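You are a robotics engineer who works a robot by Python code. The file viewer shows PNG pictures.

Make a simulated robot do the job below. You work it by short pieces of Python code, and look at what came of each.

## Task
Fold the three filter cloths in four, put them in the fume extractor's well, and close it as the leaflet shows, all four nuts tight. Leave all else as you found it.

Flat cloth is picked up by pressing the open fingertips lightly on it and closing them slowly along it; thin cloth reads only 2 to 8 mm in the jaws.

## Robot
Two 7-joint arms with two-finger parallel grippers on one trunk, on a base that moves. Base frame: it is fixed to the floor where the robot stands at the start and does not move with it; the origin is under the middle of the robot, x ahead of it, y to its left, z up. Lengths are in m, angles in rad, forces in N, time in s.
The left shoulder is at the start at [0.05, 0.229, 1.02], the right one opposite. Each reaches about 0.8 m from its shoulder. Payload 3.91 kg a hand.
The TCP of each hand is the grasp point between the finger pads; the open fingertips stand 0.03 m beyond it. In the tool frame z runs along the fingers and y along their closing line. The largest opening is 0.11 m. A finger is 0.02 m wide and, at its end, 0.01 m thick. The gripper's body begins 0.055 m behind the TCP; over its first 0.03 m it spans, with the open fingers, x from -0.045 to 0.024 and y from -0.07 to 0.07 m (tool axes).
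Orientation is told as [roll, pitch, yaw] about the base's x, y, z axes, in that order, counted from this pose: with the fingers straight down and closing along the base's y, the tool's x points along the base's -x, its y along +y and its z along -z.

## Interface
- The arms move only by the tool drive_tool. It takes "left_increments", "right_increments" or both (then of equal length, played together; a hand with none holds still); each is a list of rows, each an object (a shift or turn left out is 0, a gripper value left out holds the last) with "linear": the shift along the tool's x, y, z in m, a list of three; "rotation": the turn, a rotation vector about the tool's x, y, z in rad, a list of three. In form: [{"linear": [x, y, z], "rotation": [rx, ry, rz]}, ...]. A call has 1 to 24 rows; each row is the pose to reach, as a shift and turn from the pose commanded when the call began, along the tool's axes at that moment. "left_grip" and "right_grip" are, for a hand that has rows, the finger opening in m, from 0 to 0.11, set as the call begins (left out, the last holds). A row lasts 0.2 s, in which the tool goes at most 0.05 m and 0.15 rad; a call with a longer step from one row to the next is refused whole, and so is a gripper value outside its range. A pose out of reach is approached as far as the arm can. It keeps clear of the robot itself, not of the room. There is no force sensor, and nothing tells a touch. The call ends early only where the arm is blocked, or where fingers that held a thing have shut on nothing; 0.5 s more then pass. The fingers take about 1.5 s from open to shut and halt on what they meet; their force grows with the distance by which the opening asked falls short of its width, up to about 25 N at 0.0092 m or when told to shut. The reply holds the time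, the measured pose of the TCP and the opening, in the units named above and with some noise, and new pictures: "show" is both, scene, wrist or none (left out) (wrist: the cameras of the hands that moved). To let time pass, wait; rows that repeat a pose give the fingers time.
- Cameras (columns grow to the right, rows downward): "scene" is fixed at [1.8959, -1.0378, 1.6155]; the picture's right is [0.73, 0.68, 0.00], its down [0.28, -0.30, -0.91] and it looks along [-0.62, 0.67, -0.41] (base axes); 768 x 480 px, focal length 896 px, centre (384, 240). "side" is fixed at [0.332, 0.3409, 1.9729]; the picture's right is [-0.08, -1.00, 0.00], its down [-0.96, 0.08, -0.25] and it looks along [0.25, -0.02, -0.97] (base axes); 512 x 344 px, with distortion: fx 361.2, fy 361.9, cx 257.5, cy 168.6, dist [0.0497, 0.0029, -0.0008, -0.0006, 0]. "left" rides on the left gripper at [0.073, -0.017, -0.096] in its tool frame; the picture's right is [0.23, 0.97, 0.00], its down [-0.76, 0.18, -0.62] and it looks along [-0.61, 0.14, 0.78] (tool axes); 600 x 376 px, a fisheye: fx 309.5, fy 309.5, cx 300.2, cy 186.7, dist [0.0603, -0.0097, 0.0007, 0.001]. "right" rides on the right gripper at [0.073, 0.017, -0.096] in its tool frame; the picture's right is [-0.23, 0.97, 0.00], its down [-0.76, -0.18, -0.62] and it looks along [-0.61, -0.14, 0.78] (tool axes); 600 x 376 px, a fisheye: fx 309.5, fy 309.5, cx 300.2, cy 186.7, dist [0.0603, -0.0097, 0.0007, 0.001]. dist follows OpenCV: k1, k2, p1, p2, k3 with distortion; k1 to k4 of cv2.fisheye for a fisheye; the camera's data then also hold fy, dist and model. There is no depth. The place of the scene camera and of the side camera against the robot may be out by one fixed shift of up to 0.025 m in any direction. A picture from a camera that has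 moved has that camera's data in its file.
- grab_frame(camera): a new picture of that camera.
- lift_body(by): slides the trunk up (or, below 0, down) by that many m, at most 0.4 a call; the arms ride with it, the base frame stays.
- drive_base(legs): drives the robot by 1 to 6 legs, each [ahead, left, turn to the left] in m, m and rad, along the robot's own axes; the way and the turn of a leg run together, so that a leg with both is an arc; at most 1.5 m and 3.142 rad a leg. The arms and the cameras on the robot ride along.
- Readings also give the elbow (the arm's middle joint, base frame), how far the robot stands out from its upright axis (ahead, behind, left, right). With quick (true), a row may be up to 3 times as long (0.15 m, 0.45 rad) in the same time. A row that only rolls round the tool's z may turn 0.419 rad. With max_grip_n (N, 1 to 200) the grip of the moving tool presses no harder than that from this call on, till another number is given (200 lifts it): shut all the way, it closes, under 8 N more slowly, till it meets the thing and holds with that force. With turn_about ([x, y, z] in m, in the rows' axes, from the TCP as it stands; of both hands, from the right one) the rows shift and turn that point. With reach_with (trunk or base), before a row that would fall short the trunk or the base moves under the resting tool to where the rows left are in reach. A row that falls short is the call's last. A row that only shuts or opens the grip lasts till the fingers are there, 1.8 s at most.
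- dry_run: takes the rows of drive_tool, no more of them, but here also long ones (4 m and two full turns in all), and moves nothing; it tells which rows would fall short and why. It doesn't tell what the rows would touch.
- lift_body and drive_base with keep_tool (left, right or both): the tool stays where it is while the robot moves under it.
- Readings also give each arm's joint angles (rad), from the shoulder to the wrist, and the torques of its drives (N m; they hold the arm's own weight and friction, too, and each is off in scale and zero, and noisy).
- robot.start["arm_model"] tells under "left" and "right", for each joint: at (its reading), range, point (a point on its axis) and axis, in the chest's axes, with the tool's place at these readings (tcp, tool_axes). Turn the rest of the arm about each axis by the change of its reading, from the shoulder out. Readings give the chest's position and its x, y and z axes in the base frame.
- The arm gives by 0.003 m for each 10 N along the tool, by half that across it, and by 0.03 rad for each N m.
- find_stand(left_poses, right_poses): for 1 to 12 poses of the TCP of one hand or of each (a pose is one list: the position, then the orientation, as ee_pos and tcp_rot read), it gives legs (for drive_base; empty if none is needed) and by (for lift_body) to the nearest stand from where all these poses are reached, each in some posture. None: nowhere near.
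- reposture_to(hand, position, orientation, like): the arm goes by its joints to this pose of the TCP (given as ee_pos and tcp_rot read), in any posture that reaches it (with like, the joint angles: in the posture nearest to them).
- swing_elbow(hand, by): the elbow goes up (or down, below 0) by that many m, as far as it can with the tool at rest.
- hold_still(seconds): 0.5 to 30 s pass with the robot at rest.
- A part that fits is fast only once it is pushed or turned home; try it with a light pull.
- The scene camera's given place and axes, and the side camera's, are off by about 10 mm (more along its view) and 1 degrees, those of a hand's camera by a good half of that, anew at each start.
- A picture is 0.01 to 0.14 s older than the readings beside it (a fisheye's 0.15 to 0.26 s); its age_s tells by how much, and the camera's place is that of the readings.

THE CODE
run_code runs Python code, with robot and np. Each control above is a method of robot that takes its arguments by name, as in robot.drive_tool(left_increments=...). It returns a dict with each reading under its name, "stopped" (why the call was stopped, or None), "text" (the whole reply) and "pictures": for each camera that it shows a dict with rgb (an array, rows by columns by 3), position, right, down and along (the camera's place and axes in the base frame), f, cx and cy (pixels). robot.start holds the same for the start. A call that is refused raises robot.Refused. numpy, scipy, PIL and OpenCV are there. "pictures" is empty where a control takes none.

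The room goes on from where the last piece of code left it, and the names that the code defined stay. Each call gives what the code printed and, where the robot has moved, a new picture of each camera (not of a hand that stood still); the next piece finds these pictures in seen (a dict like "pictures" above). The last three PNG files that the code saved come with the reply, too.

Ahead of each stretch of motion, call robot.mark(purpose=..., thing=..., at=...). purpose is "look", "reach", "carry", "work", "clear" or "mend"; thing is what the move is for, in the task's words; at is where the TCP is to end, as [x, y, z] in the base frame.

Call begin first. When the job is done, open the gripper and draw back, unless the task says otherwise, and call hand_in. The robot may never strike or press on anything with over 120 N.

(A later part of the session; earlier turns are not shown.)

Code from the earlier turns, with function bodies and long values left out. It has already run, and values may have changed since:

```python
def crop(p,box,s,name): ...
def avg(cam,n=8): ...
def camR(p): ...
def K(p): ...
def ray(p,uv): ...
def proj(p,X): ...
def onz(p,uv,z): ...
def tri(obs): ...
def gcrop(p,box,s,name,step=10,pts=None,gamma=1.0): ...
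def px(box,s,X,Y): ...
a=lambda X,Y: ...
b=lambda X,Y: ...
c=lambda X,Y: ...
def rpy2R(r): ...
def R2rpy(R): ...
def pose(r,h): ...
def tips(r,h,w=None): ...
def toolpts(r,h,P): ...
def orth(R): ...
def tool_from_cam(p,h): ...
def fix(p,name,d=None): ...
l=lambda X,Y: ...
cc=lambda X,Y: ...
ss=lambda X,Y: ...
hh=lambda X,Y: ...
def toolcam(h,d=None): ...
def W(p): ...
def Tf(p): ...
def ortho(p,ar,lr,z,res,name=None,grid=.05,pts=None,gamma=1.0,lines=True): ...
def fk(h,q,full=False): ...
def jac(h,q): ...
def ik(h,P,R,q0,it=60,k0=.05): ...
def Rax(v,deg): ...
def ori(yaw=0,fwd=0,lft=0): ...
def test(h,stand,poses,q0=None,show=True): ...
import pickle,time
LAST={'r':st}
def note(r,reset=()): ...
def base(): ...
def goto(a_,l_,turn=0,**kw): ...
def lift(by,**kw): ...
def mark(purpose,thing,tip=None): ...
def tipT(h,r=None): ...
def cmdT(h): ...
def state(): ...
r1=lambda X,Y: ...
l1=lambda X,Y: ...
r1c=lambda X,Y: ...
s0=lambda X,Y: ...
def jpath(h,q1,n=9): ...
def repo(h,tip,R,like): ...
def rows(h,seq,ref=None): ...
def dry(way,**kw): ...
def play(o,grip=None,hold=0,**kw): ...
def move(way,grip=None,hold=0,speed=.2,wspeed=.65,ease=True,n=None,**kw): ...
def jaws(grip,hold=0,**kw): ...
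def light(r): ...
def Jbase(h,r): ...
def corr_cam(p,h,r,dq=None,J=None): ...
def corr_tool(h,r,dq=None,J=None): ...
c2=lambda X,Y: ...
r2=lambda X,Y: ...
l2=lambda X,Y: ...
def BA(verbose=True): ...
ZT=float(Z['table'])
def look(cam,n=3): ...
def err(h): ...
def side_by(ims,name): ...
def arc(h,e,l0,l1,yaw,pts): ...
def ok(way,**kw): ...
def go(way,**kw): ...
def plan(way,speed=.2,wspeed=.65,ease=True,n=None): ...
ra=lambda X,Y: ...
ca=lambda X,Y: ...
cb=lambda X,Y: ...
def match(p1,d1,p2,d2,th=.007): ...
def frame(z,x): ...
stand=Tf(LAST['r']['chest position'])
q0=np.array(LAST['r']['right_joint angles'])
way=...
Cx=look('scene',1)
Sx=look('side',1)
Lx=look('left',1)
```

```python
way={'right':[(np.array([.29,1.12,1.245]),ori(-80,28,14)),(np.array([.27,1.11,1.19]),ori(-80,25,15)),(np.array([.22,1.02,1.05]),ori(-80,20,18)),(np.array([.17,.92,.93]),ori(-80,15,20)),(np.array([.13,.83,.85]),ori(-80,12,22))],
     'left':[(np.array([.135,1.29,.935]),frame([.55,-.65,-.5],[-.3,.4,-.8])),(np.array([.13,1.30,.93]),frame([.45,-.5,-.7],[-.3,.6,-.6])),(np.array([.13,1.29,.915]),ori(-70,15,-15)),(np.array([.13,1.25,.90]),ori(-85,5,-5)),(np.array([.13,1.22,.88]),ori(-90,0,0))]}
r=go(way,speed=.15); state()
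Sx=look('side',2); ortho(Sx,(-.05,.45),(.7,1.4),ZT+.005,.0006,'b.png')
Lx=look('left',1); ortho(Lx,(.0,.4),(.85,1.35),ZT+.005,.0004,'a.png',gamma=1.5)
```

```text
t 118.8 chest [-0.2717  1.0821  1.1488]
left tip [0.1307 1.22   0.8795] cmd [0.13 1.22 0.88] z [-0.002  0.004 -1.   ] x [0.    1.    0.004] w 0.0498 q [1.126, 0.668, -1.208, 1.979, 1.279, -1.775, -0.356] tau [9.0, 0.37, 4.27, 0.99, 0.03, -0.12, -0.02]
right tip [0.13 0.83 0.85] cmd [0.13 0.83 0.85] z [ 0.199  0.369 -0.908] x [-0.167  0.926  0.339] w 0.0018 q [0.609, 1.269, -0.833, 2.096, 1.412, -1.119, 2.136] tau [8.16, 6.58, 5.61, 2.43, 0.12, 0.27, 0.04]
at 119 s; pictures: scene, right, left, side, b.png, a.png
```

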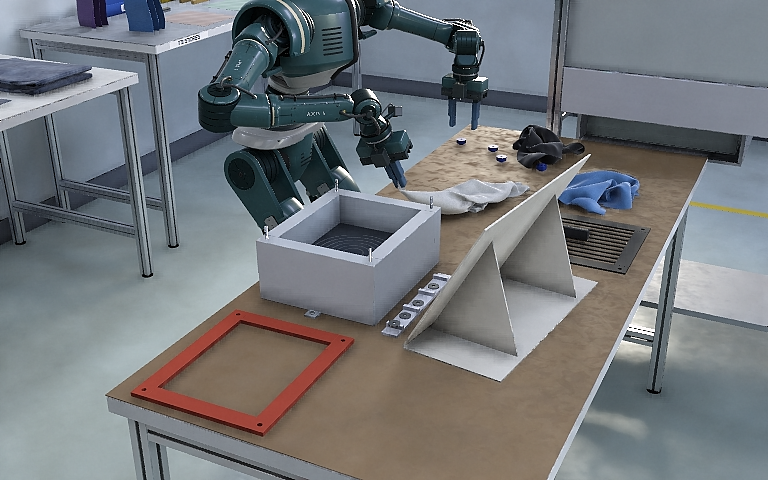

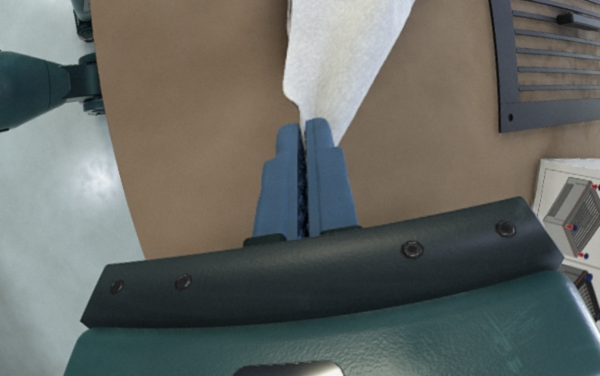

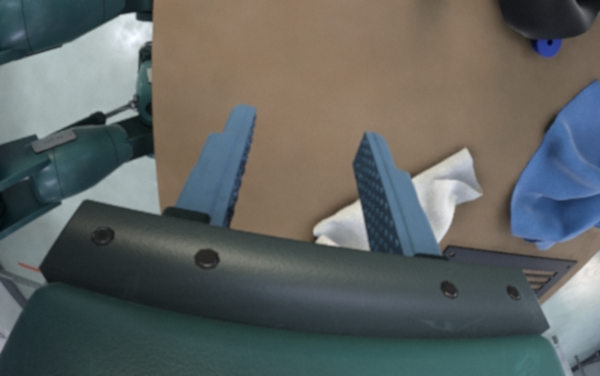

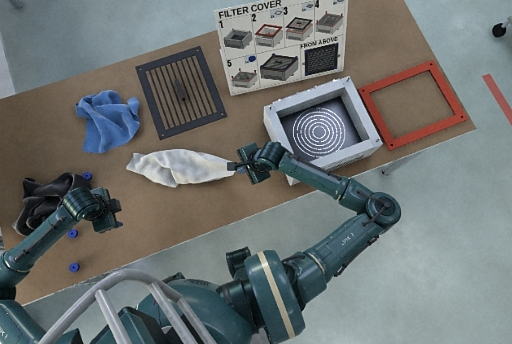

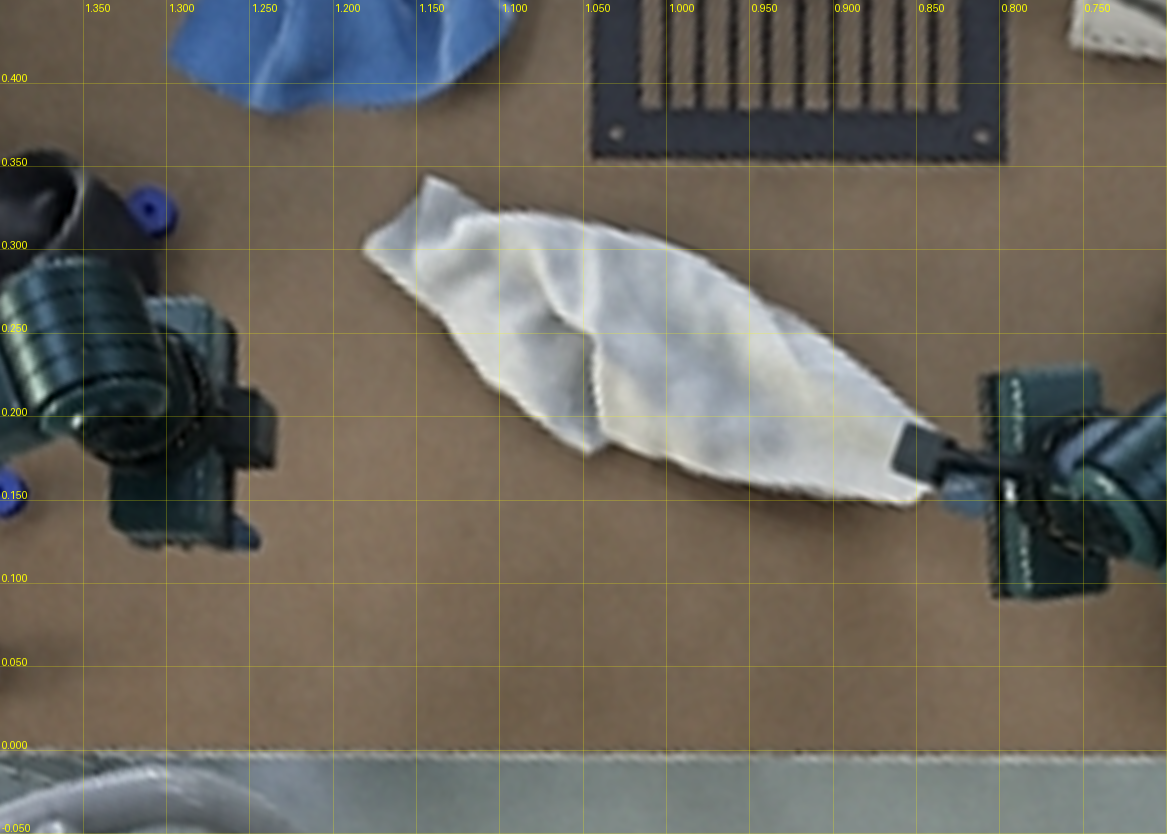

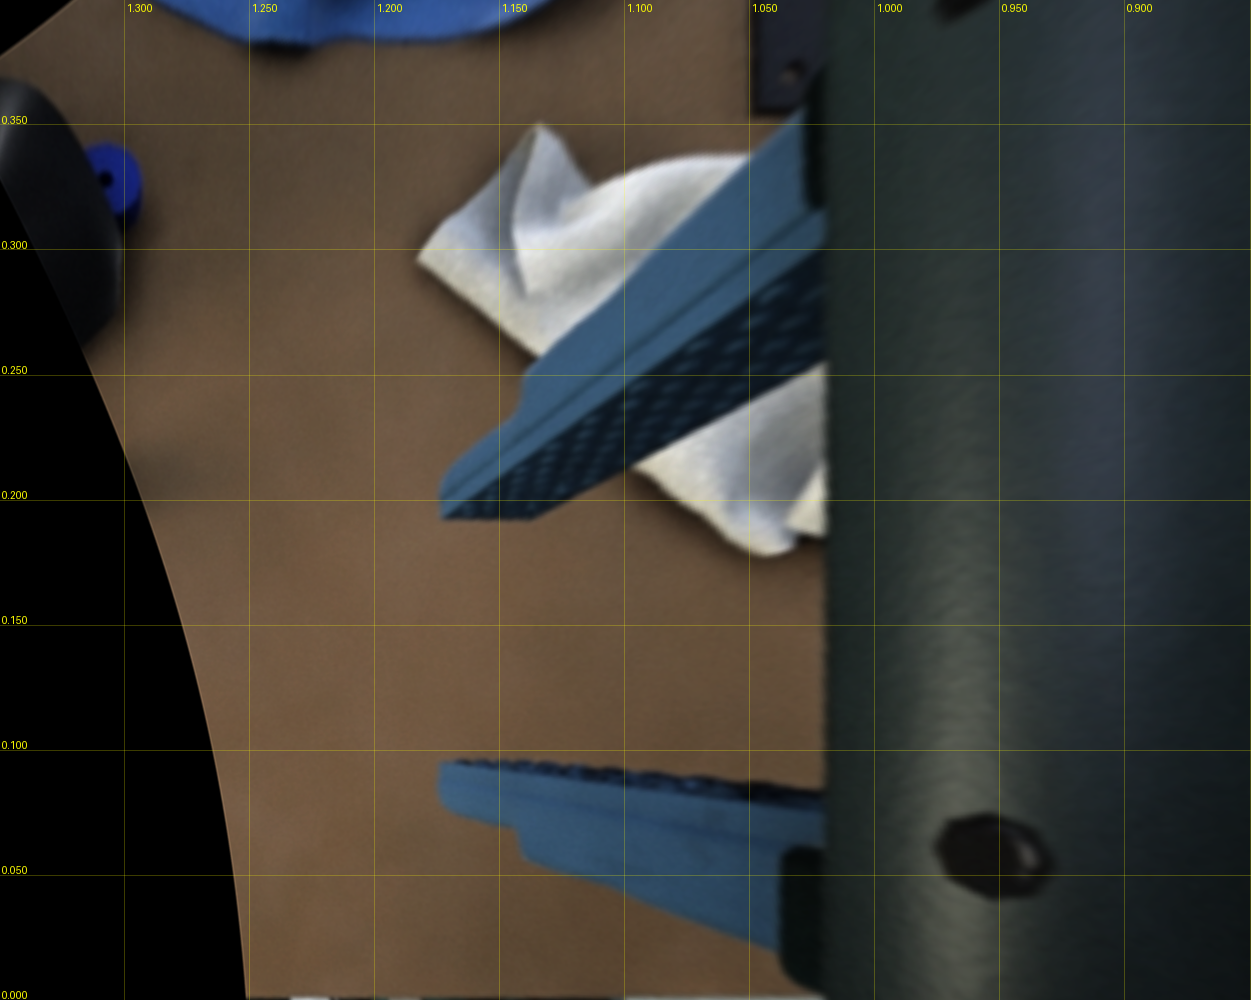

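```python
r=go({'left':[(np.array([.175,1.07,.85]),ori(-90,0,0))]},grip=.06,speed=.18); state()
Lx=look('left',2); ortho(Lx,(.1,.37),(.88,1.2),ZT+.012,.00025,'a.png',gamma=1.8)
Cx=look('scene',3); gcrop(Cx,(400,165,535,225),10,'b.png')
```

```text
t 120.7 chest [-0.2717  1.0821  1.1488]
left tip [0.1766 1.0701 0.8488] cmd [0.175 1.07  0.85 ] z [-0.003  0.004 -1.   ] x [0.    1.    0.004] w 0.0597 q [1.166, 0.169, -1.304, 1.497, 1.157, -1.726, -0.33] tau [9.96, -1.78, 4.28, 1.59, -0.07, 0.06, -0.05]
right tip [0.1302 0.8302 0.85  ] cmd [0.13 0.83 0.85] z [ 0.199  0.369 -0.908] x [-0.167  0.926  0.339] w 0.0018 q [0.609, 1.267, -0.833, 2.096, 1.41, -1.119, 2.138] tau [7.19, 7.41, 5.7, 2.2, 0.21, 0.38, -0.03]
at 121 s; pictures: scene, left, side, a.png, b.png
```

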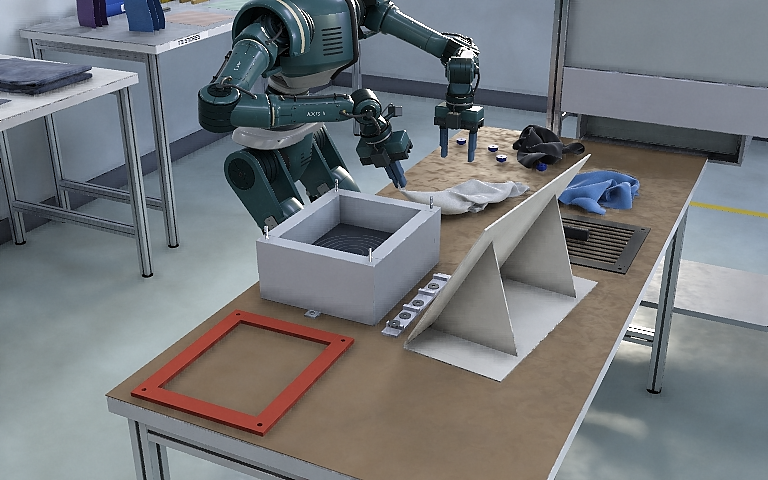

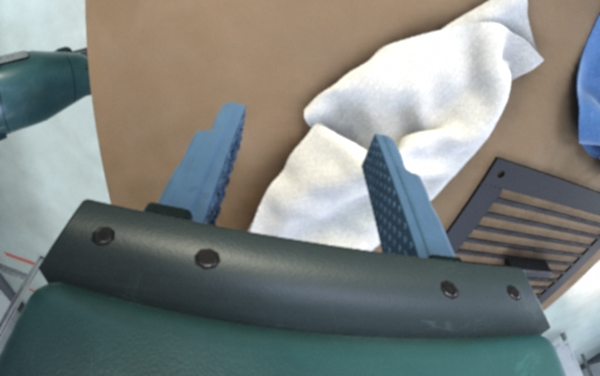

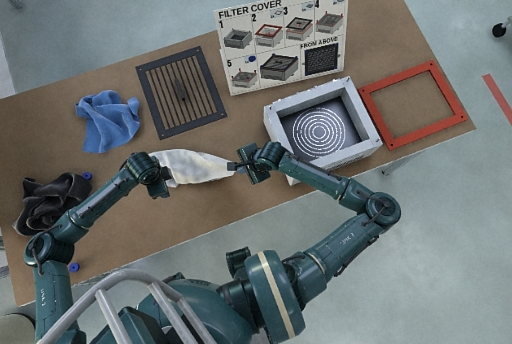

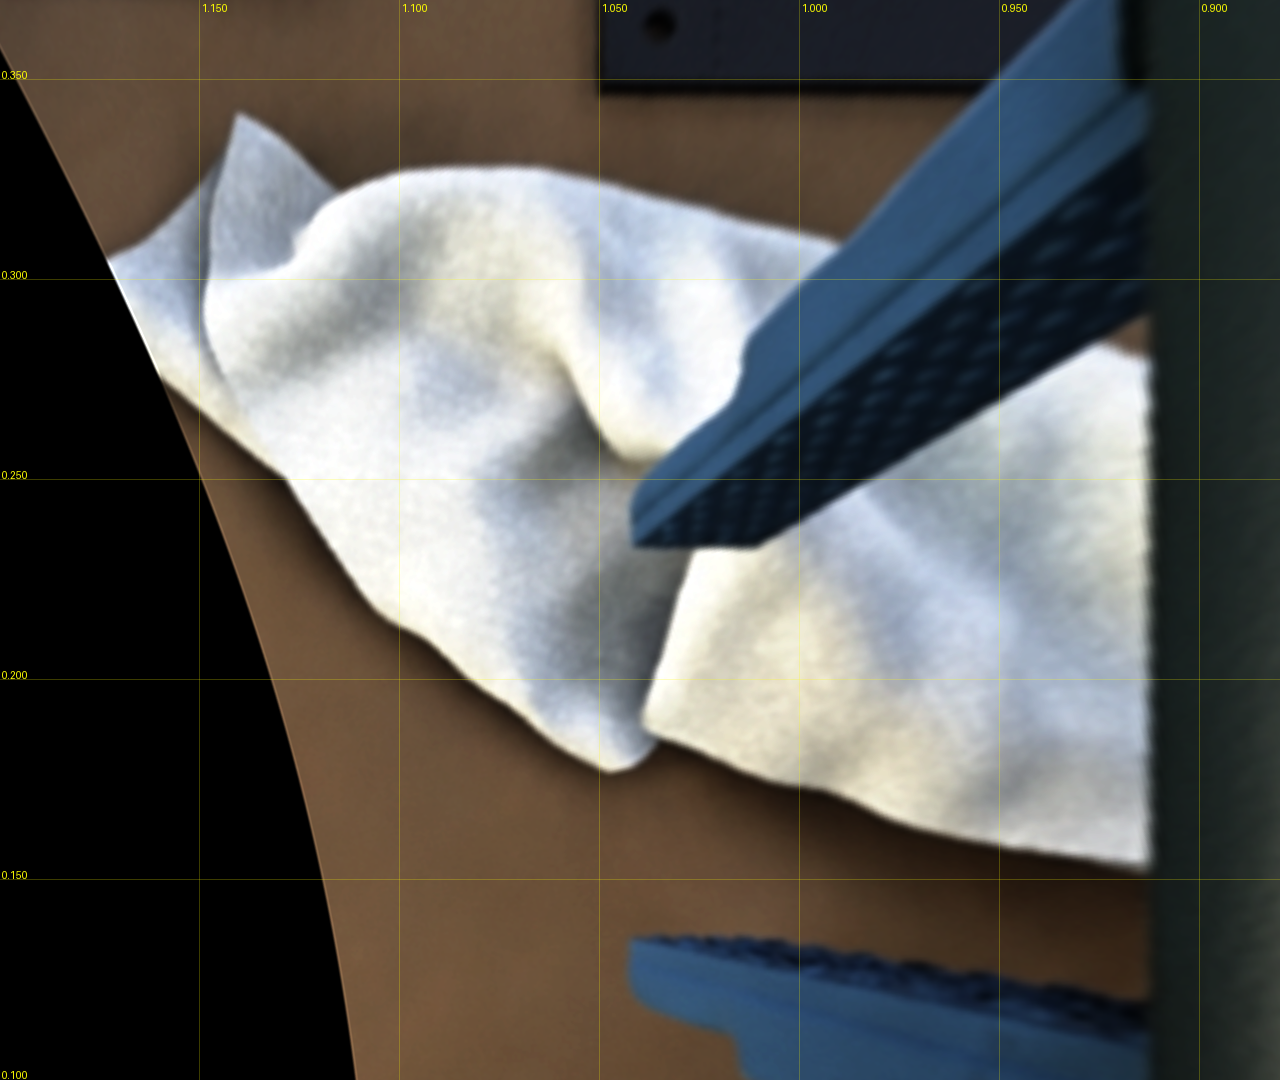

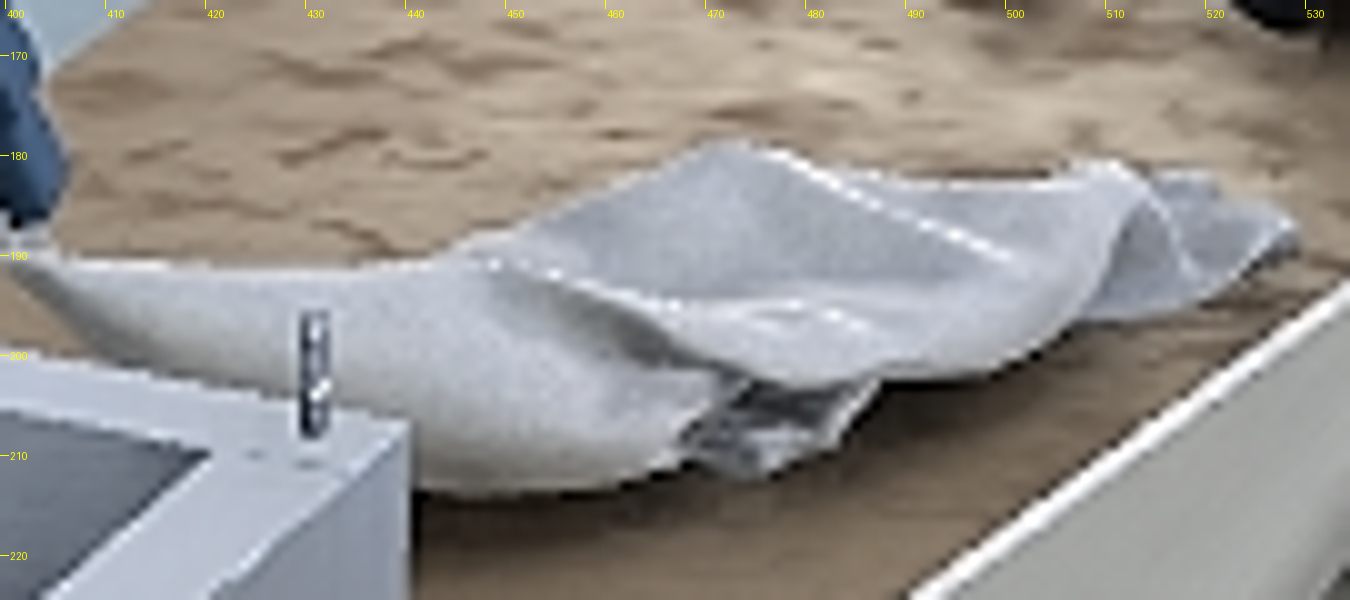

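```python
eL=err('left'); gL=np.array([.190,1.057,ZT+.003])-eL
mark('mend','white filter cloth',gL)
r=go({'left':[(gL+[0,0,.03],ori(-75,0)),(gL,ori(-75,0))]},grip=.04,speed=[.12,.06])
r=jaws({'left':0}); state()
pl,Rl_=cmdT('left')
r=go({'left':[(pl+[-.005,.01,.06],ori(-80,0))]},speed=.1); state()
Lx=look('left',1); gcrop(Lx,(200,0,450,220),5,'a.png',step=20,gamma=1.6)
```

```text
t 123.4 chest [-0.272   1.0822  1.1488]
left tip [0.1944 1.0588 0.764 ] cmd [0.1921 1.058  0.7626] z [-0.001  0.004 -1.   ] x [-0.256  0.967  0.004] w 0.0027 q [1.045, 0.091, -1.347, 1.269, 1.021, -1.567, -0.192] tau [8.02, -3.27, 2.46, 1.67, 0.4, -0.02, -0.04]
right tip [0.1299 0.8302 0.85  ] cmd [0.13 0.83 0.85] z [ 0.199  0.369 -0.908] x [-0.167  0.926  0.339] w 0.0018 q [0.609, 1.269, -0.833, 2.096, 1.41, -1.119, 2.138] tau [7.8, 6.86, 5.72, 2.32, 0.18, 0.35, 0.0]
t 124.9 chest [-0.2717  1.082   1.149 ]
left tip [0.1878 1.068  0.8216] cmd [0.1871 1.068  0.8226] z [-0.006  0.006 -1.   ] x [-0.173  0.985  0.007] w 0.0027 q [1.131, 0.145, -1.318, 1.41, 1.114, -1.676, -0.211] tau [10.9, -2.57, 3.92, 1.59, -0.02, -0.2, -0.09]
right tip [0.1301 0.83   0.8499] cmd [0.13 0.83 0.85] z [ 0.199  0.369 -0.908] x [-0.167  0.926  0.339] w 0.0018 q [0.609, 1.269, -0.833, 2.096, 1.41, -1.119, 2.138] tau [7.75, 6.46, 5.76, 2.35, 0.21, 0.37, -0.01]
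at 125 s; pictures: scene, left, side, a.png
```

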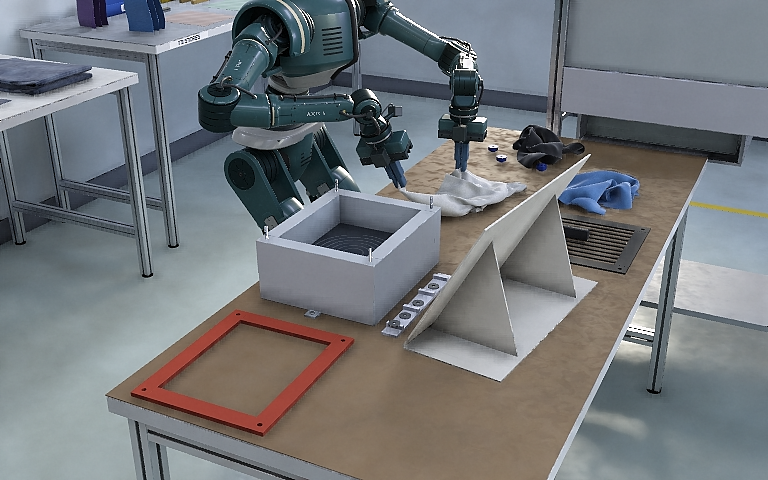

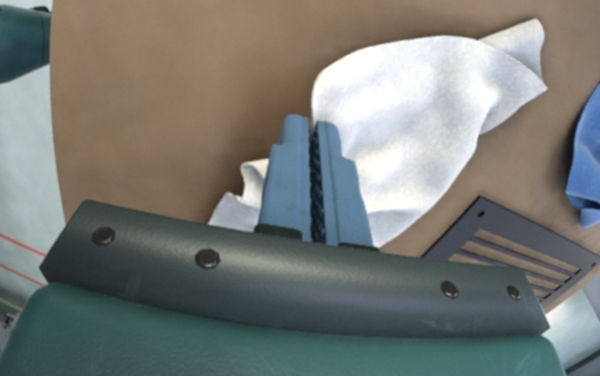

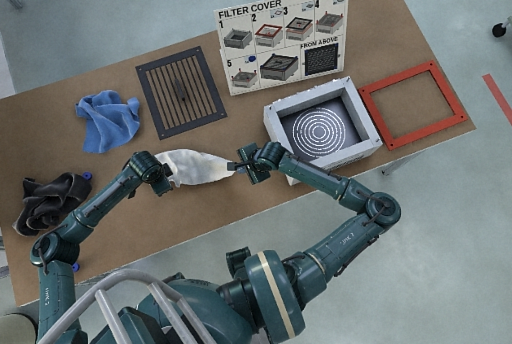

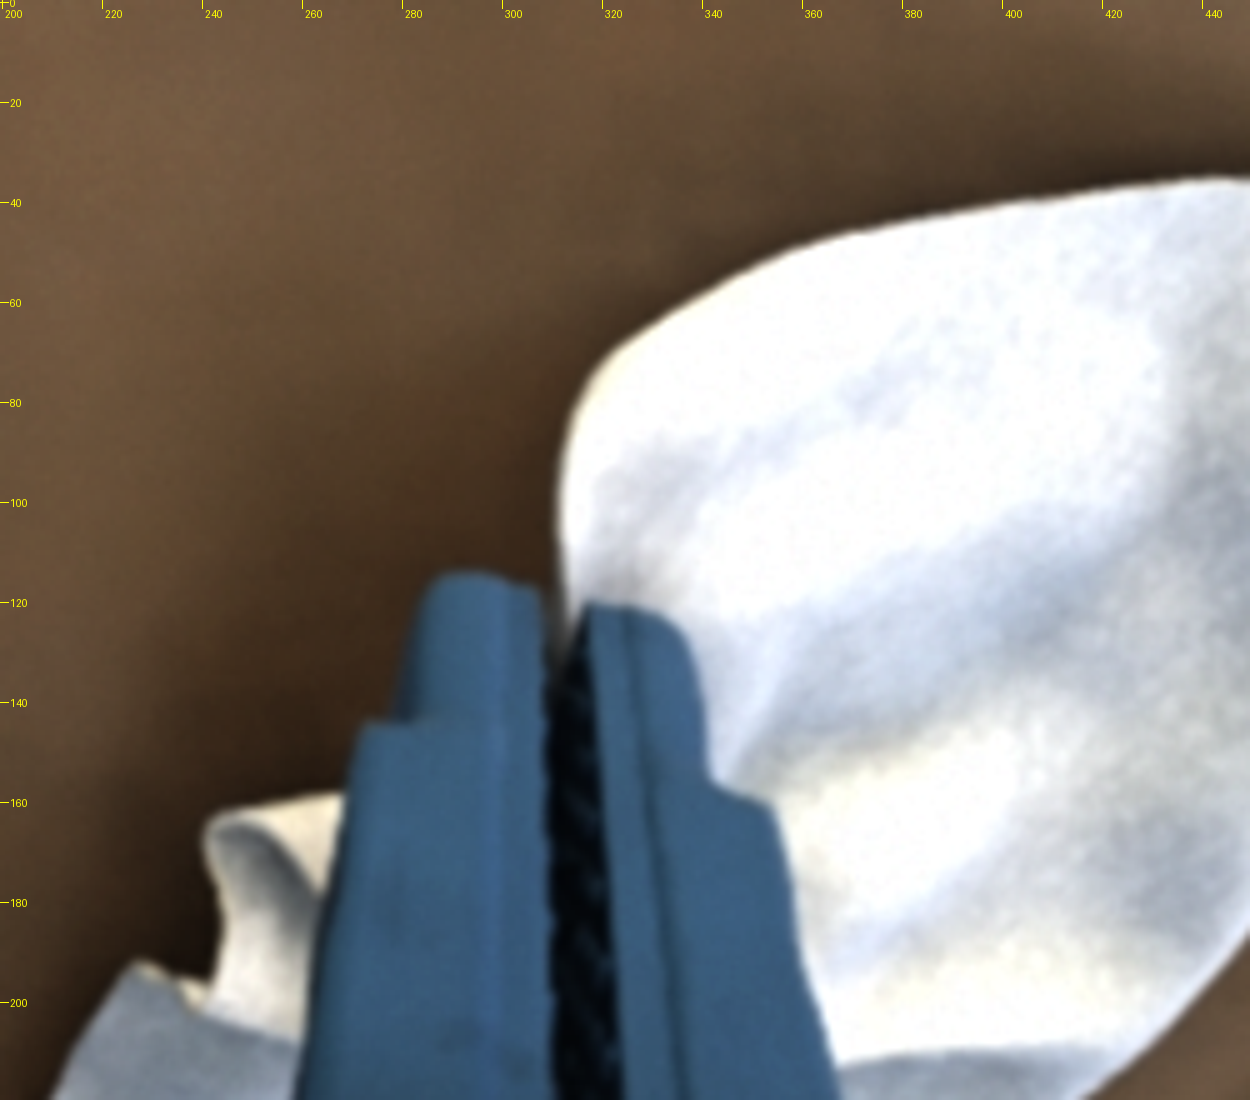

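```python
way={'right':[(np.array([.16,.87,.96]),ori(-80,12,15)),(np.array([.19,.935,1.12]),ori(-80,20,10))],
     'left':[(np.array([.18,1.14,.95]),ori(-85,8,-5)),(np.array([.19,1.225,1.12]),ori(-90,20,-10))]}
r=go(way,speed=.16); state(); time.sleep(1)
Cx=look('scene',1); gcrop(Cx,(400,20,540,200),6,'b.png')
```

```text
t 127.9 chest [-0.2717  1.082   1.1493]
left tip [0.1917 1.2246 1.1196] cmd [0.19  1.225 1.12 ] z [ 0.341 -0.161 -0.926] x [-0.003  0.985 -0.172] w 0.0027 q [1.646, 0.726, -1.07, 1.913, 1.545, -1.785, -0.374] tau [8.57, -1.1, 4.12, -0.78, -0.26, 0.26, -0.01]
right tip [0.1914 0.9338 1.1197] cmd [0.19  0.935 1.12 ] z [ 0.341  0.165 -0.925] x [-0.162  0.98   0.115] w 0.0018 q [1.632, 0.745, -1.052, 1.922, 1.546, -1.791, 2.583] tau [11.63, 0.48, 5.54, -0.72, -0.33, 0.38, -0.07]
at 129 s; pictures: scene, right, left, side, b.png
```

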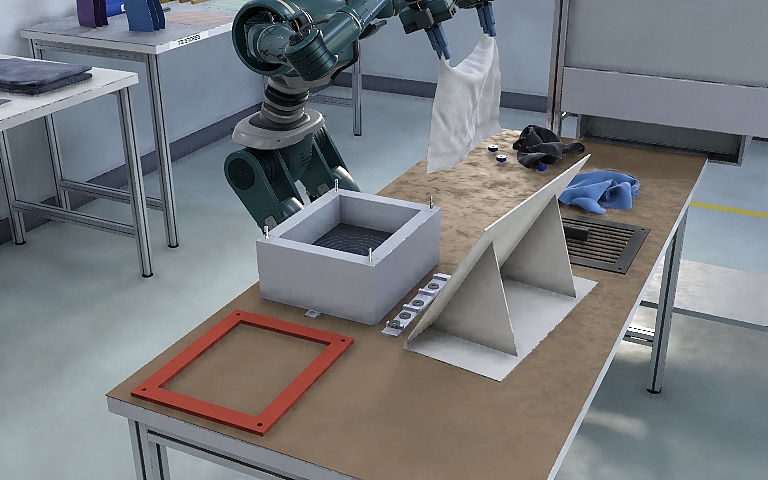

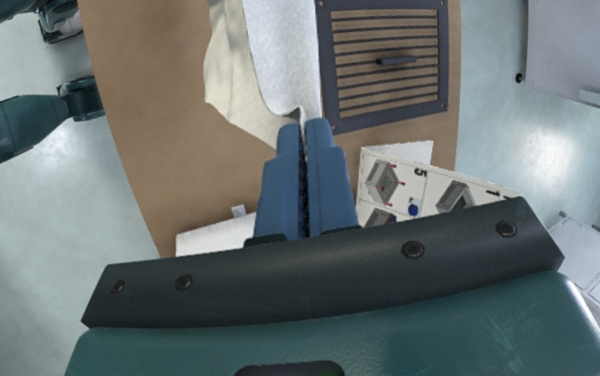

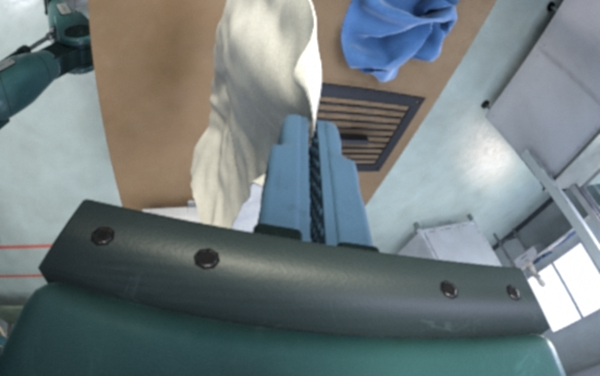

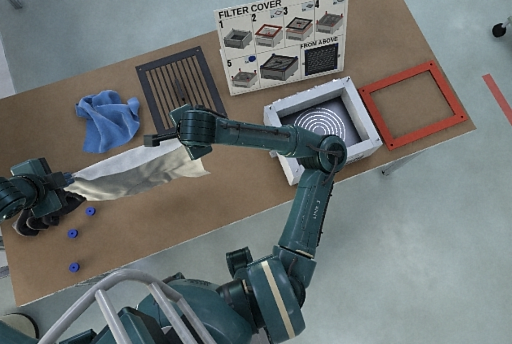

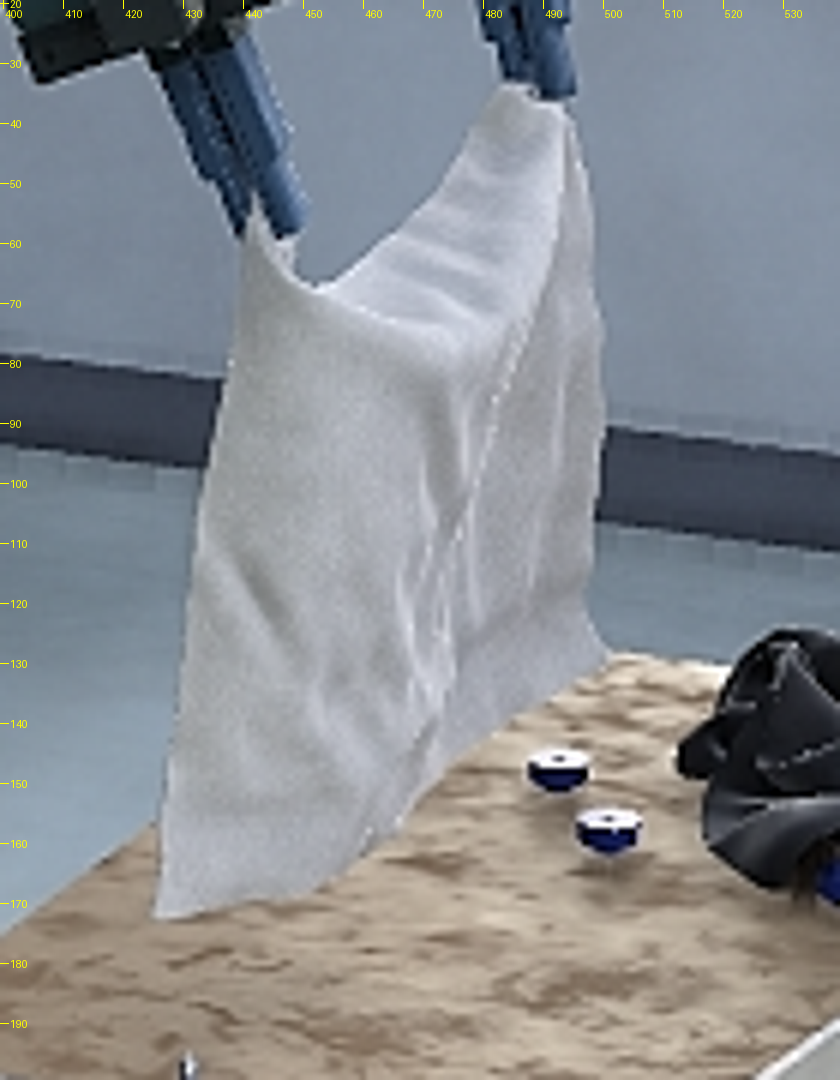

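```python
way={'right':[(np.array([.15,.91,1.09]),ori(-85,12,8))],'left':[(np.array([.15,1.245,1.09]),ori(-90,12,-8))]}
r=go(way,speed=.08); state(); time.sleep(1)
Cx=look('scene',1); gcrop(Cx,(390,20,530,200),6,'b.png')
Sx=look('side',1); gcrop(Sx,(50,130,240,230),7,'a.png',gamma=1.4)
```

```text
t 132.4 chest [-0.2717  1.082   1.1487]
left tip [0.1515 1.2421 1.0899] cmd [0.15  1.245 1.09 ] z [ 0.206 -0.149 -0.967] x [ 0.002  0.988 -0.151] w 0.0027 q [1.644, 0.817, -1.126, 1.995, 1.688, -1.785, -0.36] tau [8.89, 3.03, 3.68, -1.46, -0.56, -1.74, -0.1]
right tip [0.1509 0.9118 1.0888] cmd [0.15 0.91 1.09] z [ 0.205  0.152 -0.967] x [-0.093  0.986  0.136] w 0.0018 q [1.635, 0.857, -1.117, 2.005, 1.695, -1.784, 2.667] tau [11.15, 2.17, 5.21, -1.93, -0.72, -1.37, -0.03]
at 134 s; pictures: scene, right, left, side, b.png, a.png
```

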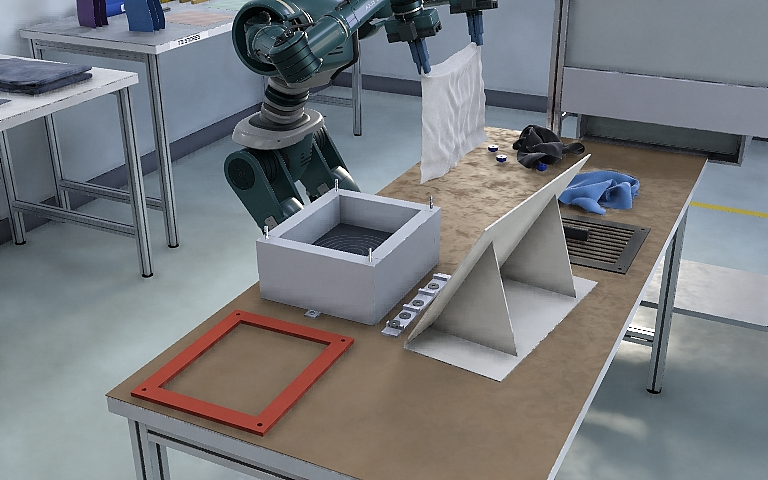

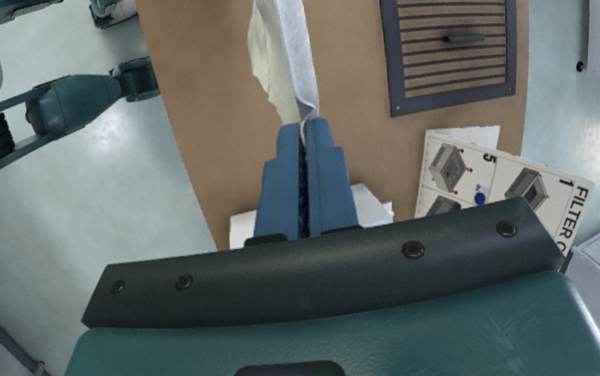

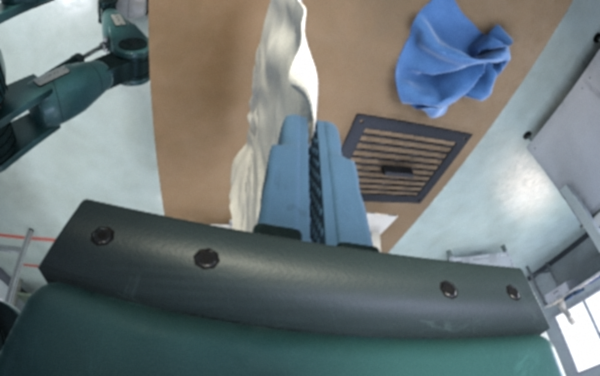

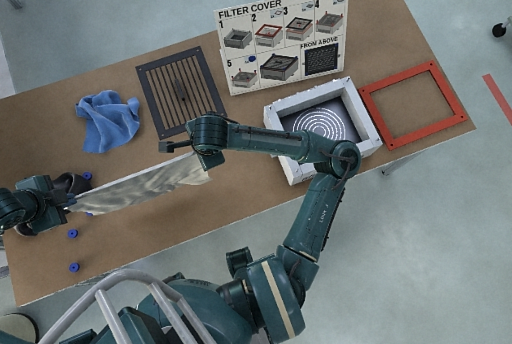

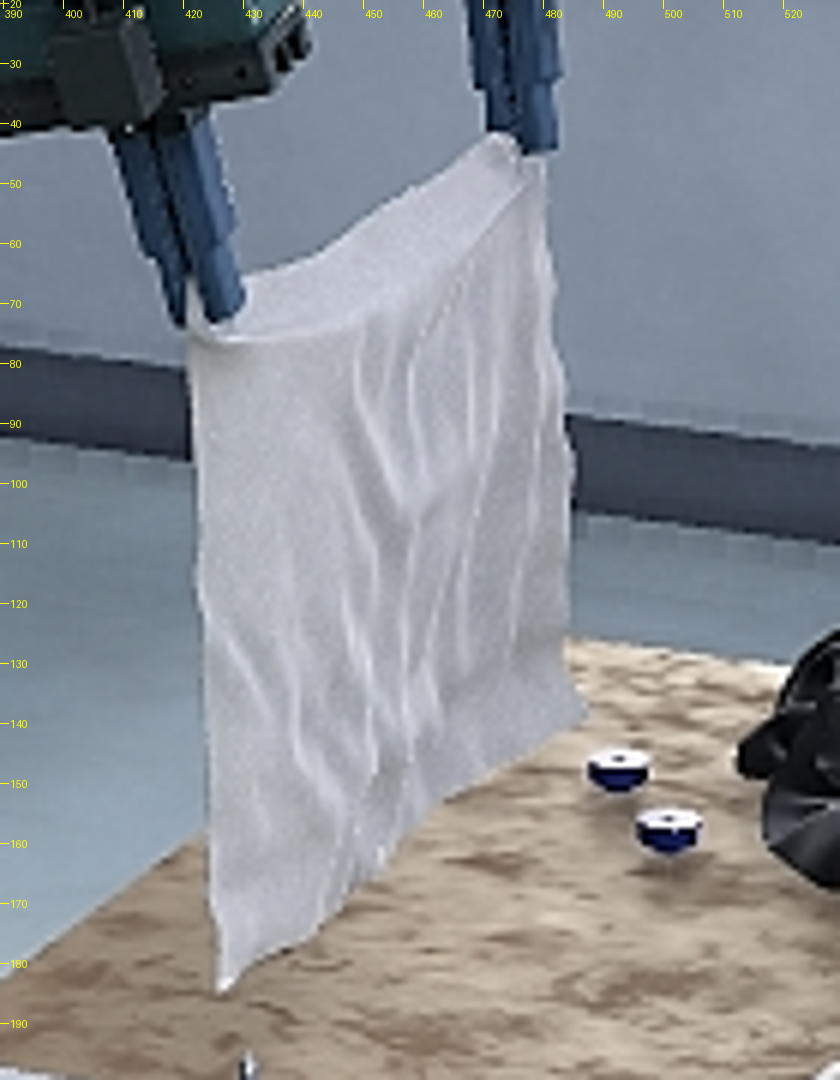

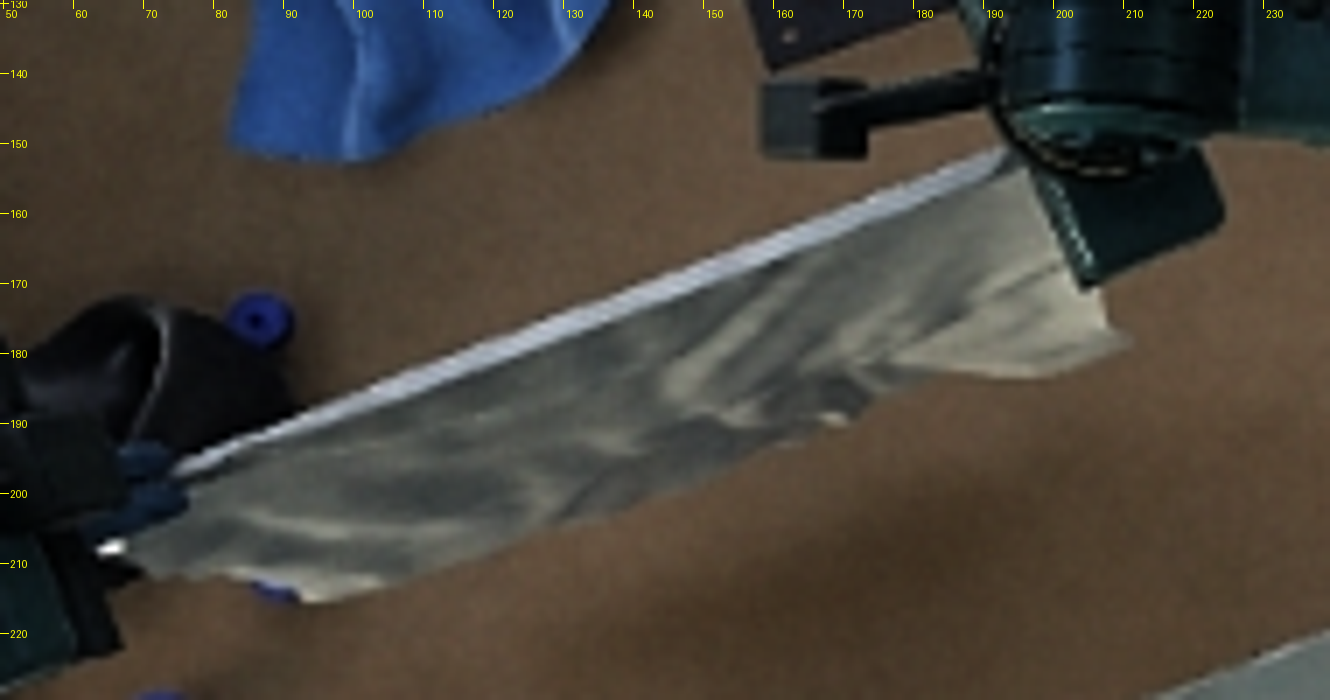

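```python
pts=[(.10,1.075,8),(.055,1.045,5),(.06,1.015,5),(.13,.945,5),(.22,.853,3),(.295,.787,0),(.328,.772,-5)]
way={'left':[(np.array([a_,1.232 if i else 1.236,z]),ori(-90,f,-6)) for i,(a_,z,f) in enumerate(pts)],
     'right':[(np.array([a_-.005,.906,z-.004]),ori(-88,f,6)) for a_,z,f in pts]}
mark('mend','white filter cloth',way['left'][-1][0])
r=go(way,speed=.11); state()
Sx=look('side',2); ortho(Sx,(-.05,.45),(.7,1.4),ZT+.003,.0006,'b.png',gamma=1.4)
```

```text
t 140.4 chest [-0.2722  1.0819  1.1492]
left tip [0.3283 1.2315 0.7724] cmd [0.328 1.232 0.772] z [-0.089 -0.109 -0.99 ] x [-0.001  0.994 -0.11 ] w 0.003 q [1.264, 0.195, -1.449, 0.595, 1.487, -1.396, -1.197] tau [12.63, 2.57, 1.72, -0.2, -0.61, 0.06, -0.06]
right tip [0.3224 0.9077 0.7672] cmd [0.323 0.906 0.768] z [-0.09  0.11 -0.99] x [-0.038  0.993  0.114] w 0.0018 q [1.232, 0.283, -1.405, 0.684, 1.449, -1.405, 1.906] tau [16.96, 2.99, 2.9, 1.02, -0.62, -0.11, 0.01]
at 140 s; pictures: scene, right, left, side, b.png
```

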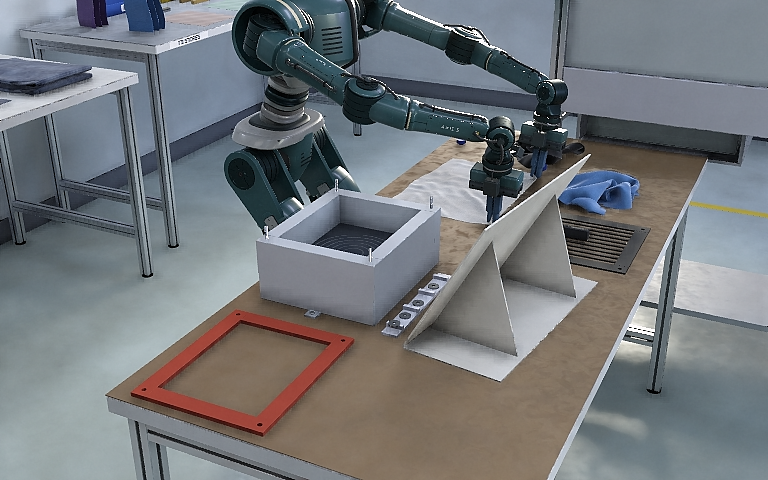

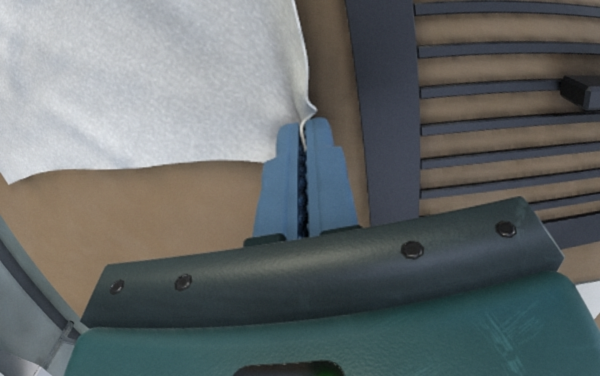

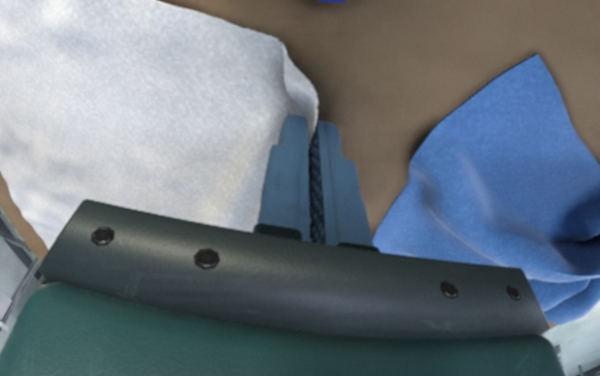

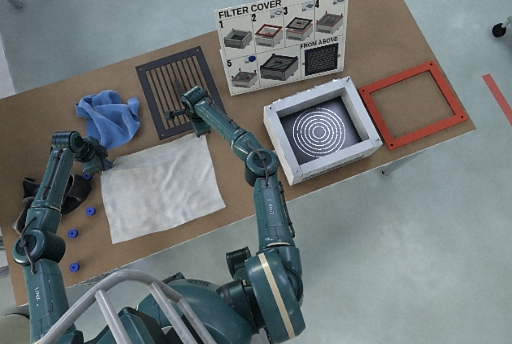

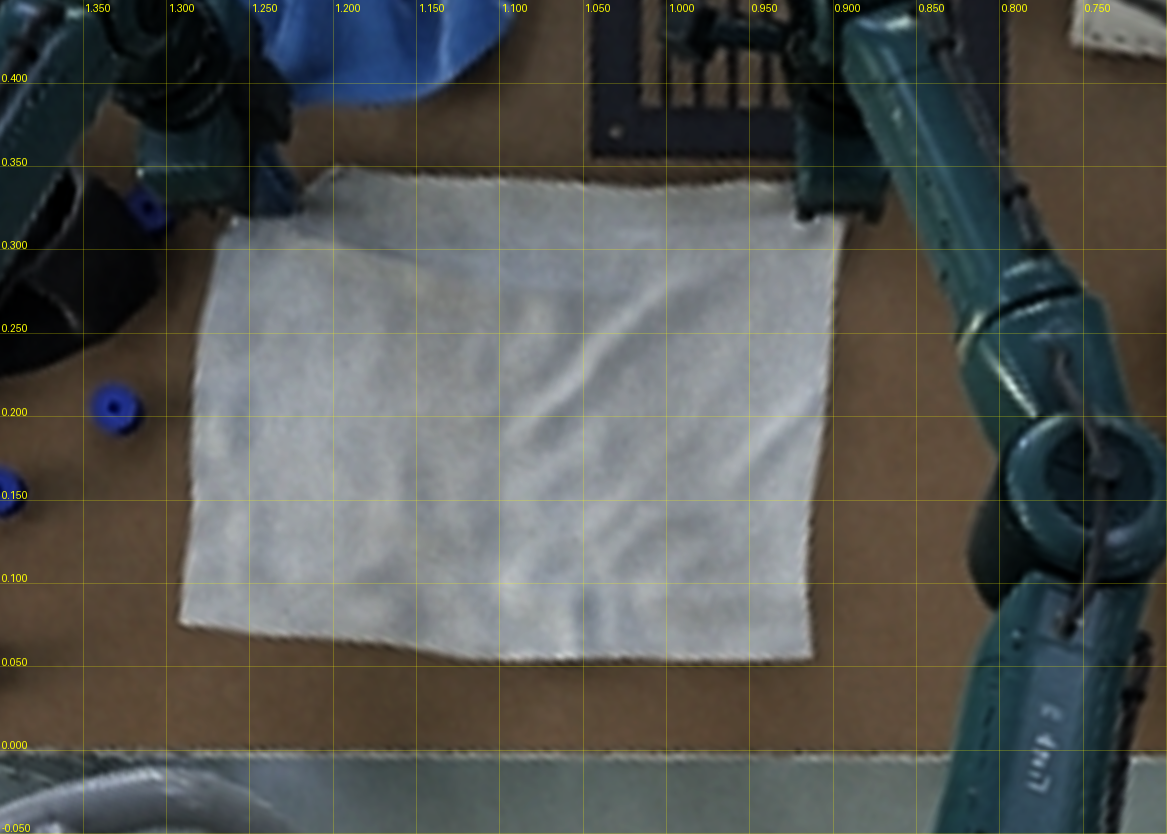

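```python
pl,Rl_=cmdT('left'); pr,Rr_=cmdT('right'); eL=np.array([-.002,-.0015,-.0012]); eR=np.array([.003,.001,.0035])
gL=np.array([.227,1.266,ZT])-eL; gR=np.array([.207,.921,ZT])-eR
way={'left':[(pl+[.003,0,.006],Rl_),(pl+[0,0,.03],ori(-90,0,-3)),(gL+[.02,0,.04],ori(-90,0)),(gL+[0,0,.02],ori(-90,0)),(gL,ori(-90,0))],
     'right':[(pr+[.003,0,.006],Rr_),(pr+[0,0,.03],ori(-90,0,3)),(gR+[.02,0,.04],ori(-90,0)),(gR+[0,0,.02],ori(-90,0)),(gR,ori(-90,0))]}
mark('reach','white filter cloth',gL)
r=go(way,grip=.044,speed=[.012,.06,.15,.1,.05]); state()
Sx=look('side',2); ortho(Sx,(-.05,.45),(.7,1.4),ZT+.003,.0006,'b.png',gamma=1.4)
Lx=look('left',1); ortho(Lx,(.0,.4),(1.1,1.35),ZT+.003,.0004,'a.png',gamma=1.5)
```

```text
t 143.2 chest [-0.2728  1.0819  1.1499]
left tip [0.2295 1.2683 0.7642] cmd [0.229  1.2675 0.76  ] z [-0.002 -0.    -1.   ] x [-0.009  1.     0.   ] w 0.0441 q [1.213, 0.616, -1.562, 1.442, 1.304, -1.342, -0.71] tau [7.12, -0.47, 2.68, 0.16, -0.03, 0.49, -0.07]
right tip [0.2035 0.9198 0.7578] cmd [0.204  0.92   0.7553] z [-0.004  0.005 -1.   ] x [0.    1.    0.005] w 0.0444 q [1.159, 0.618, -1.532, 1.546, 1.243, -1.363, 2.529] tau [10.93, 0.35, 4.77, 1.82, -0.01, 0.3, -0.04]
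at 143 s; pictures: scene, right, left, side, b.png, a.png
```

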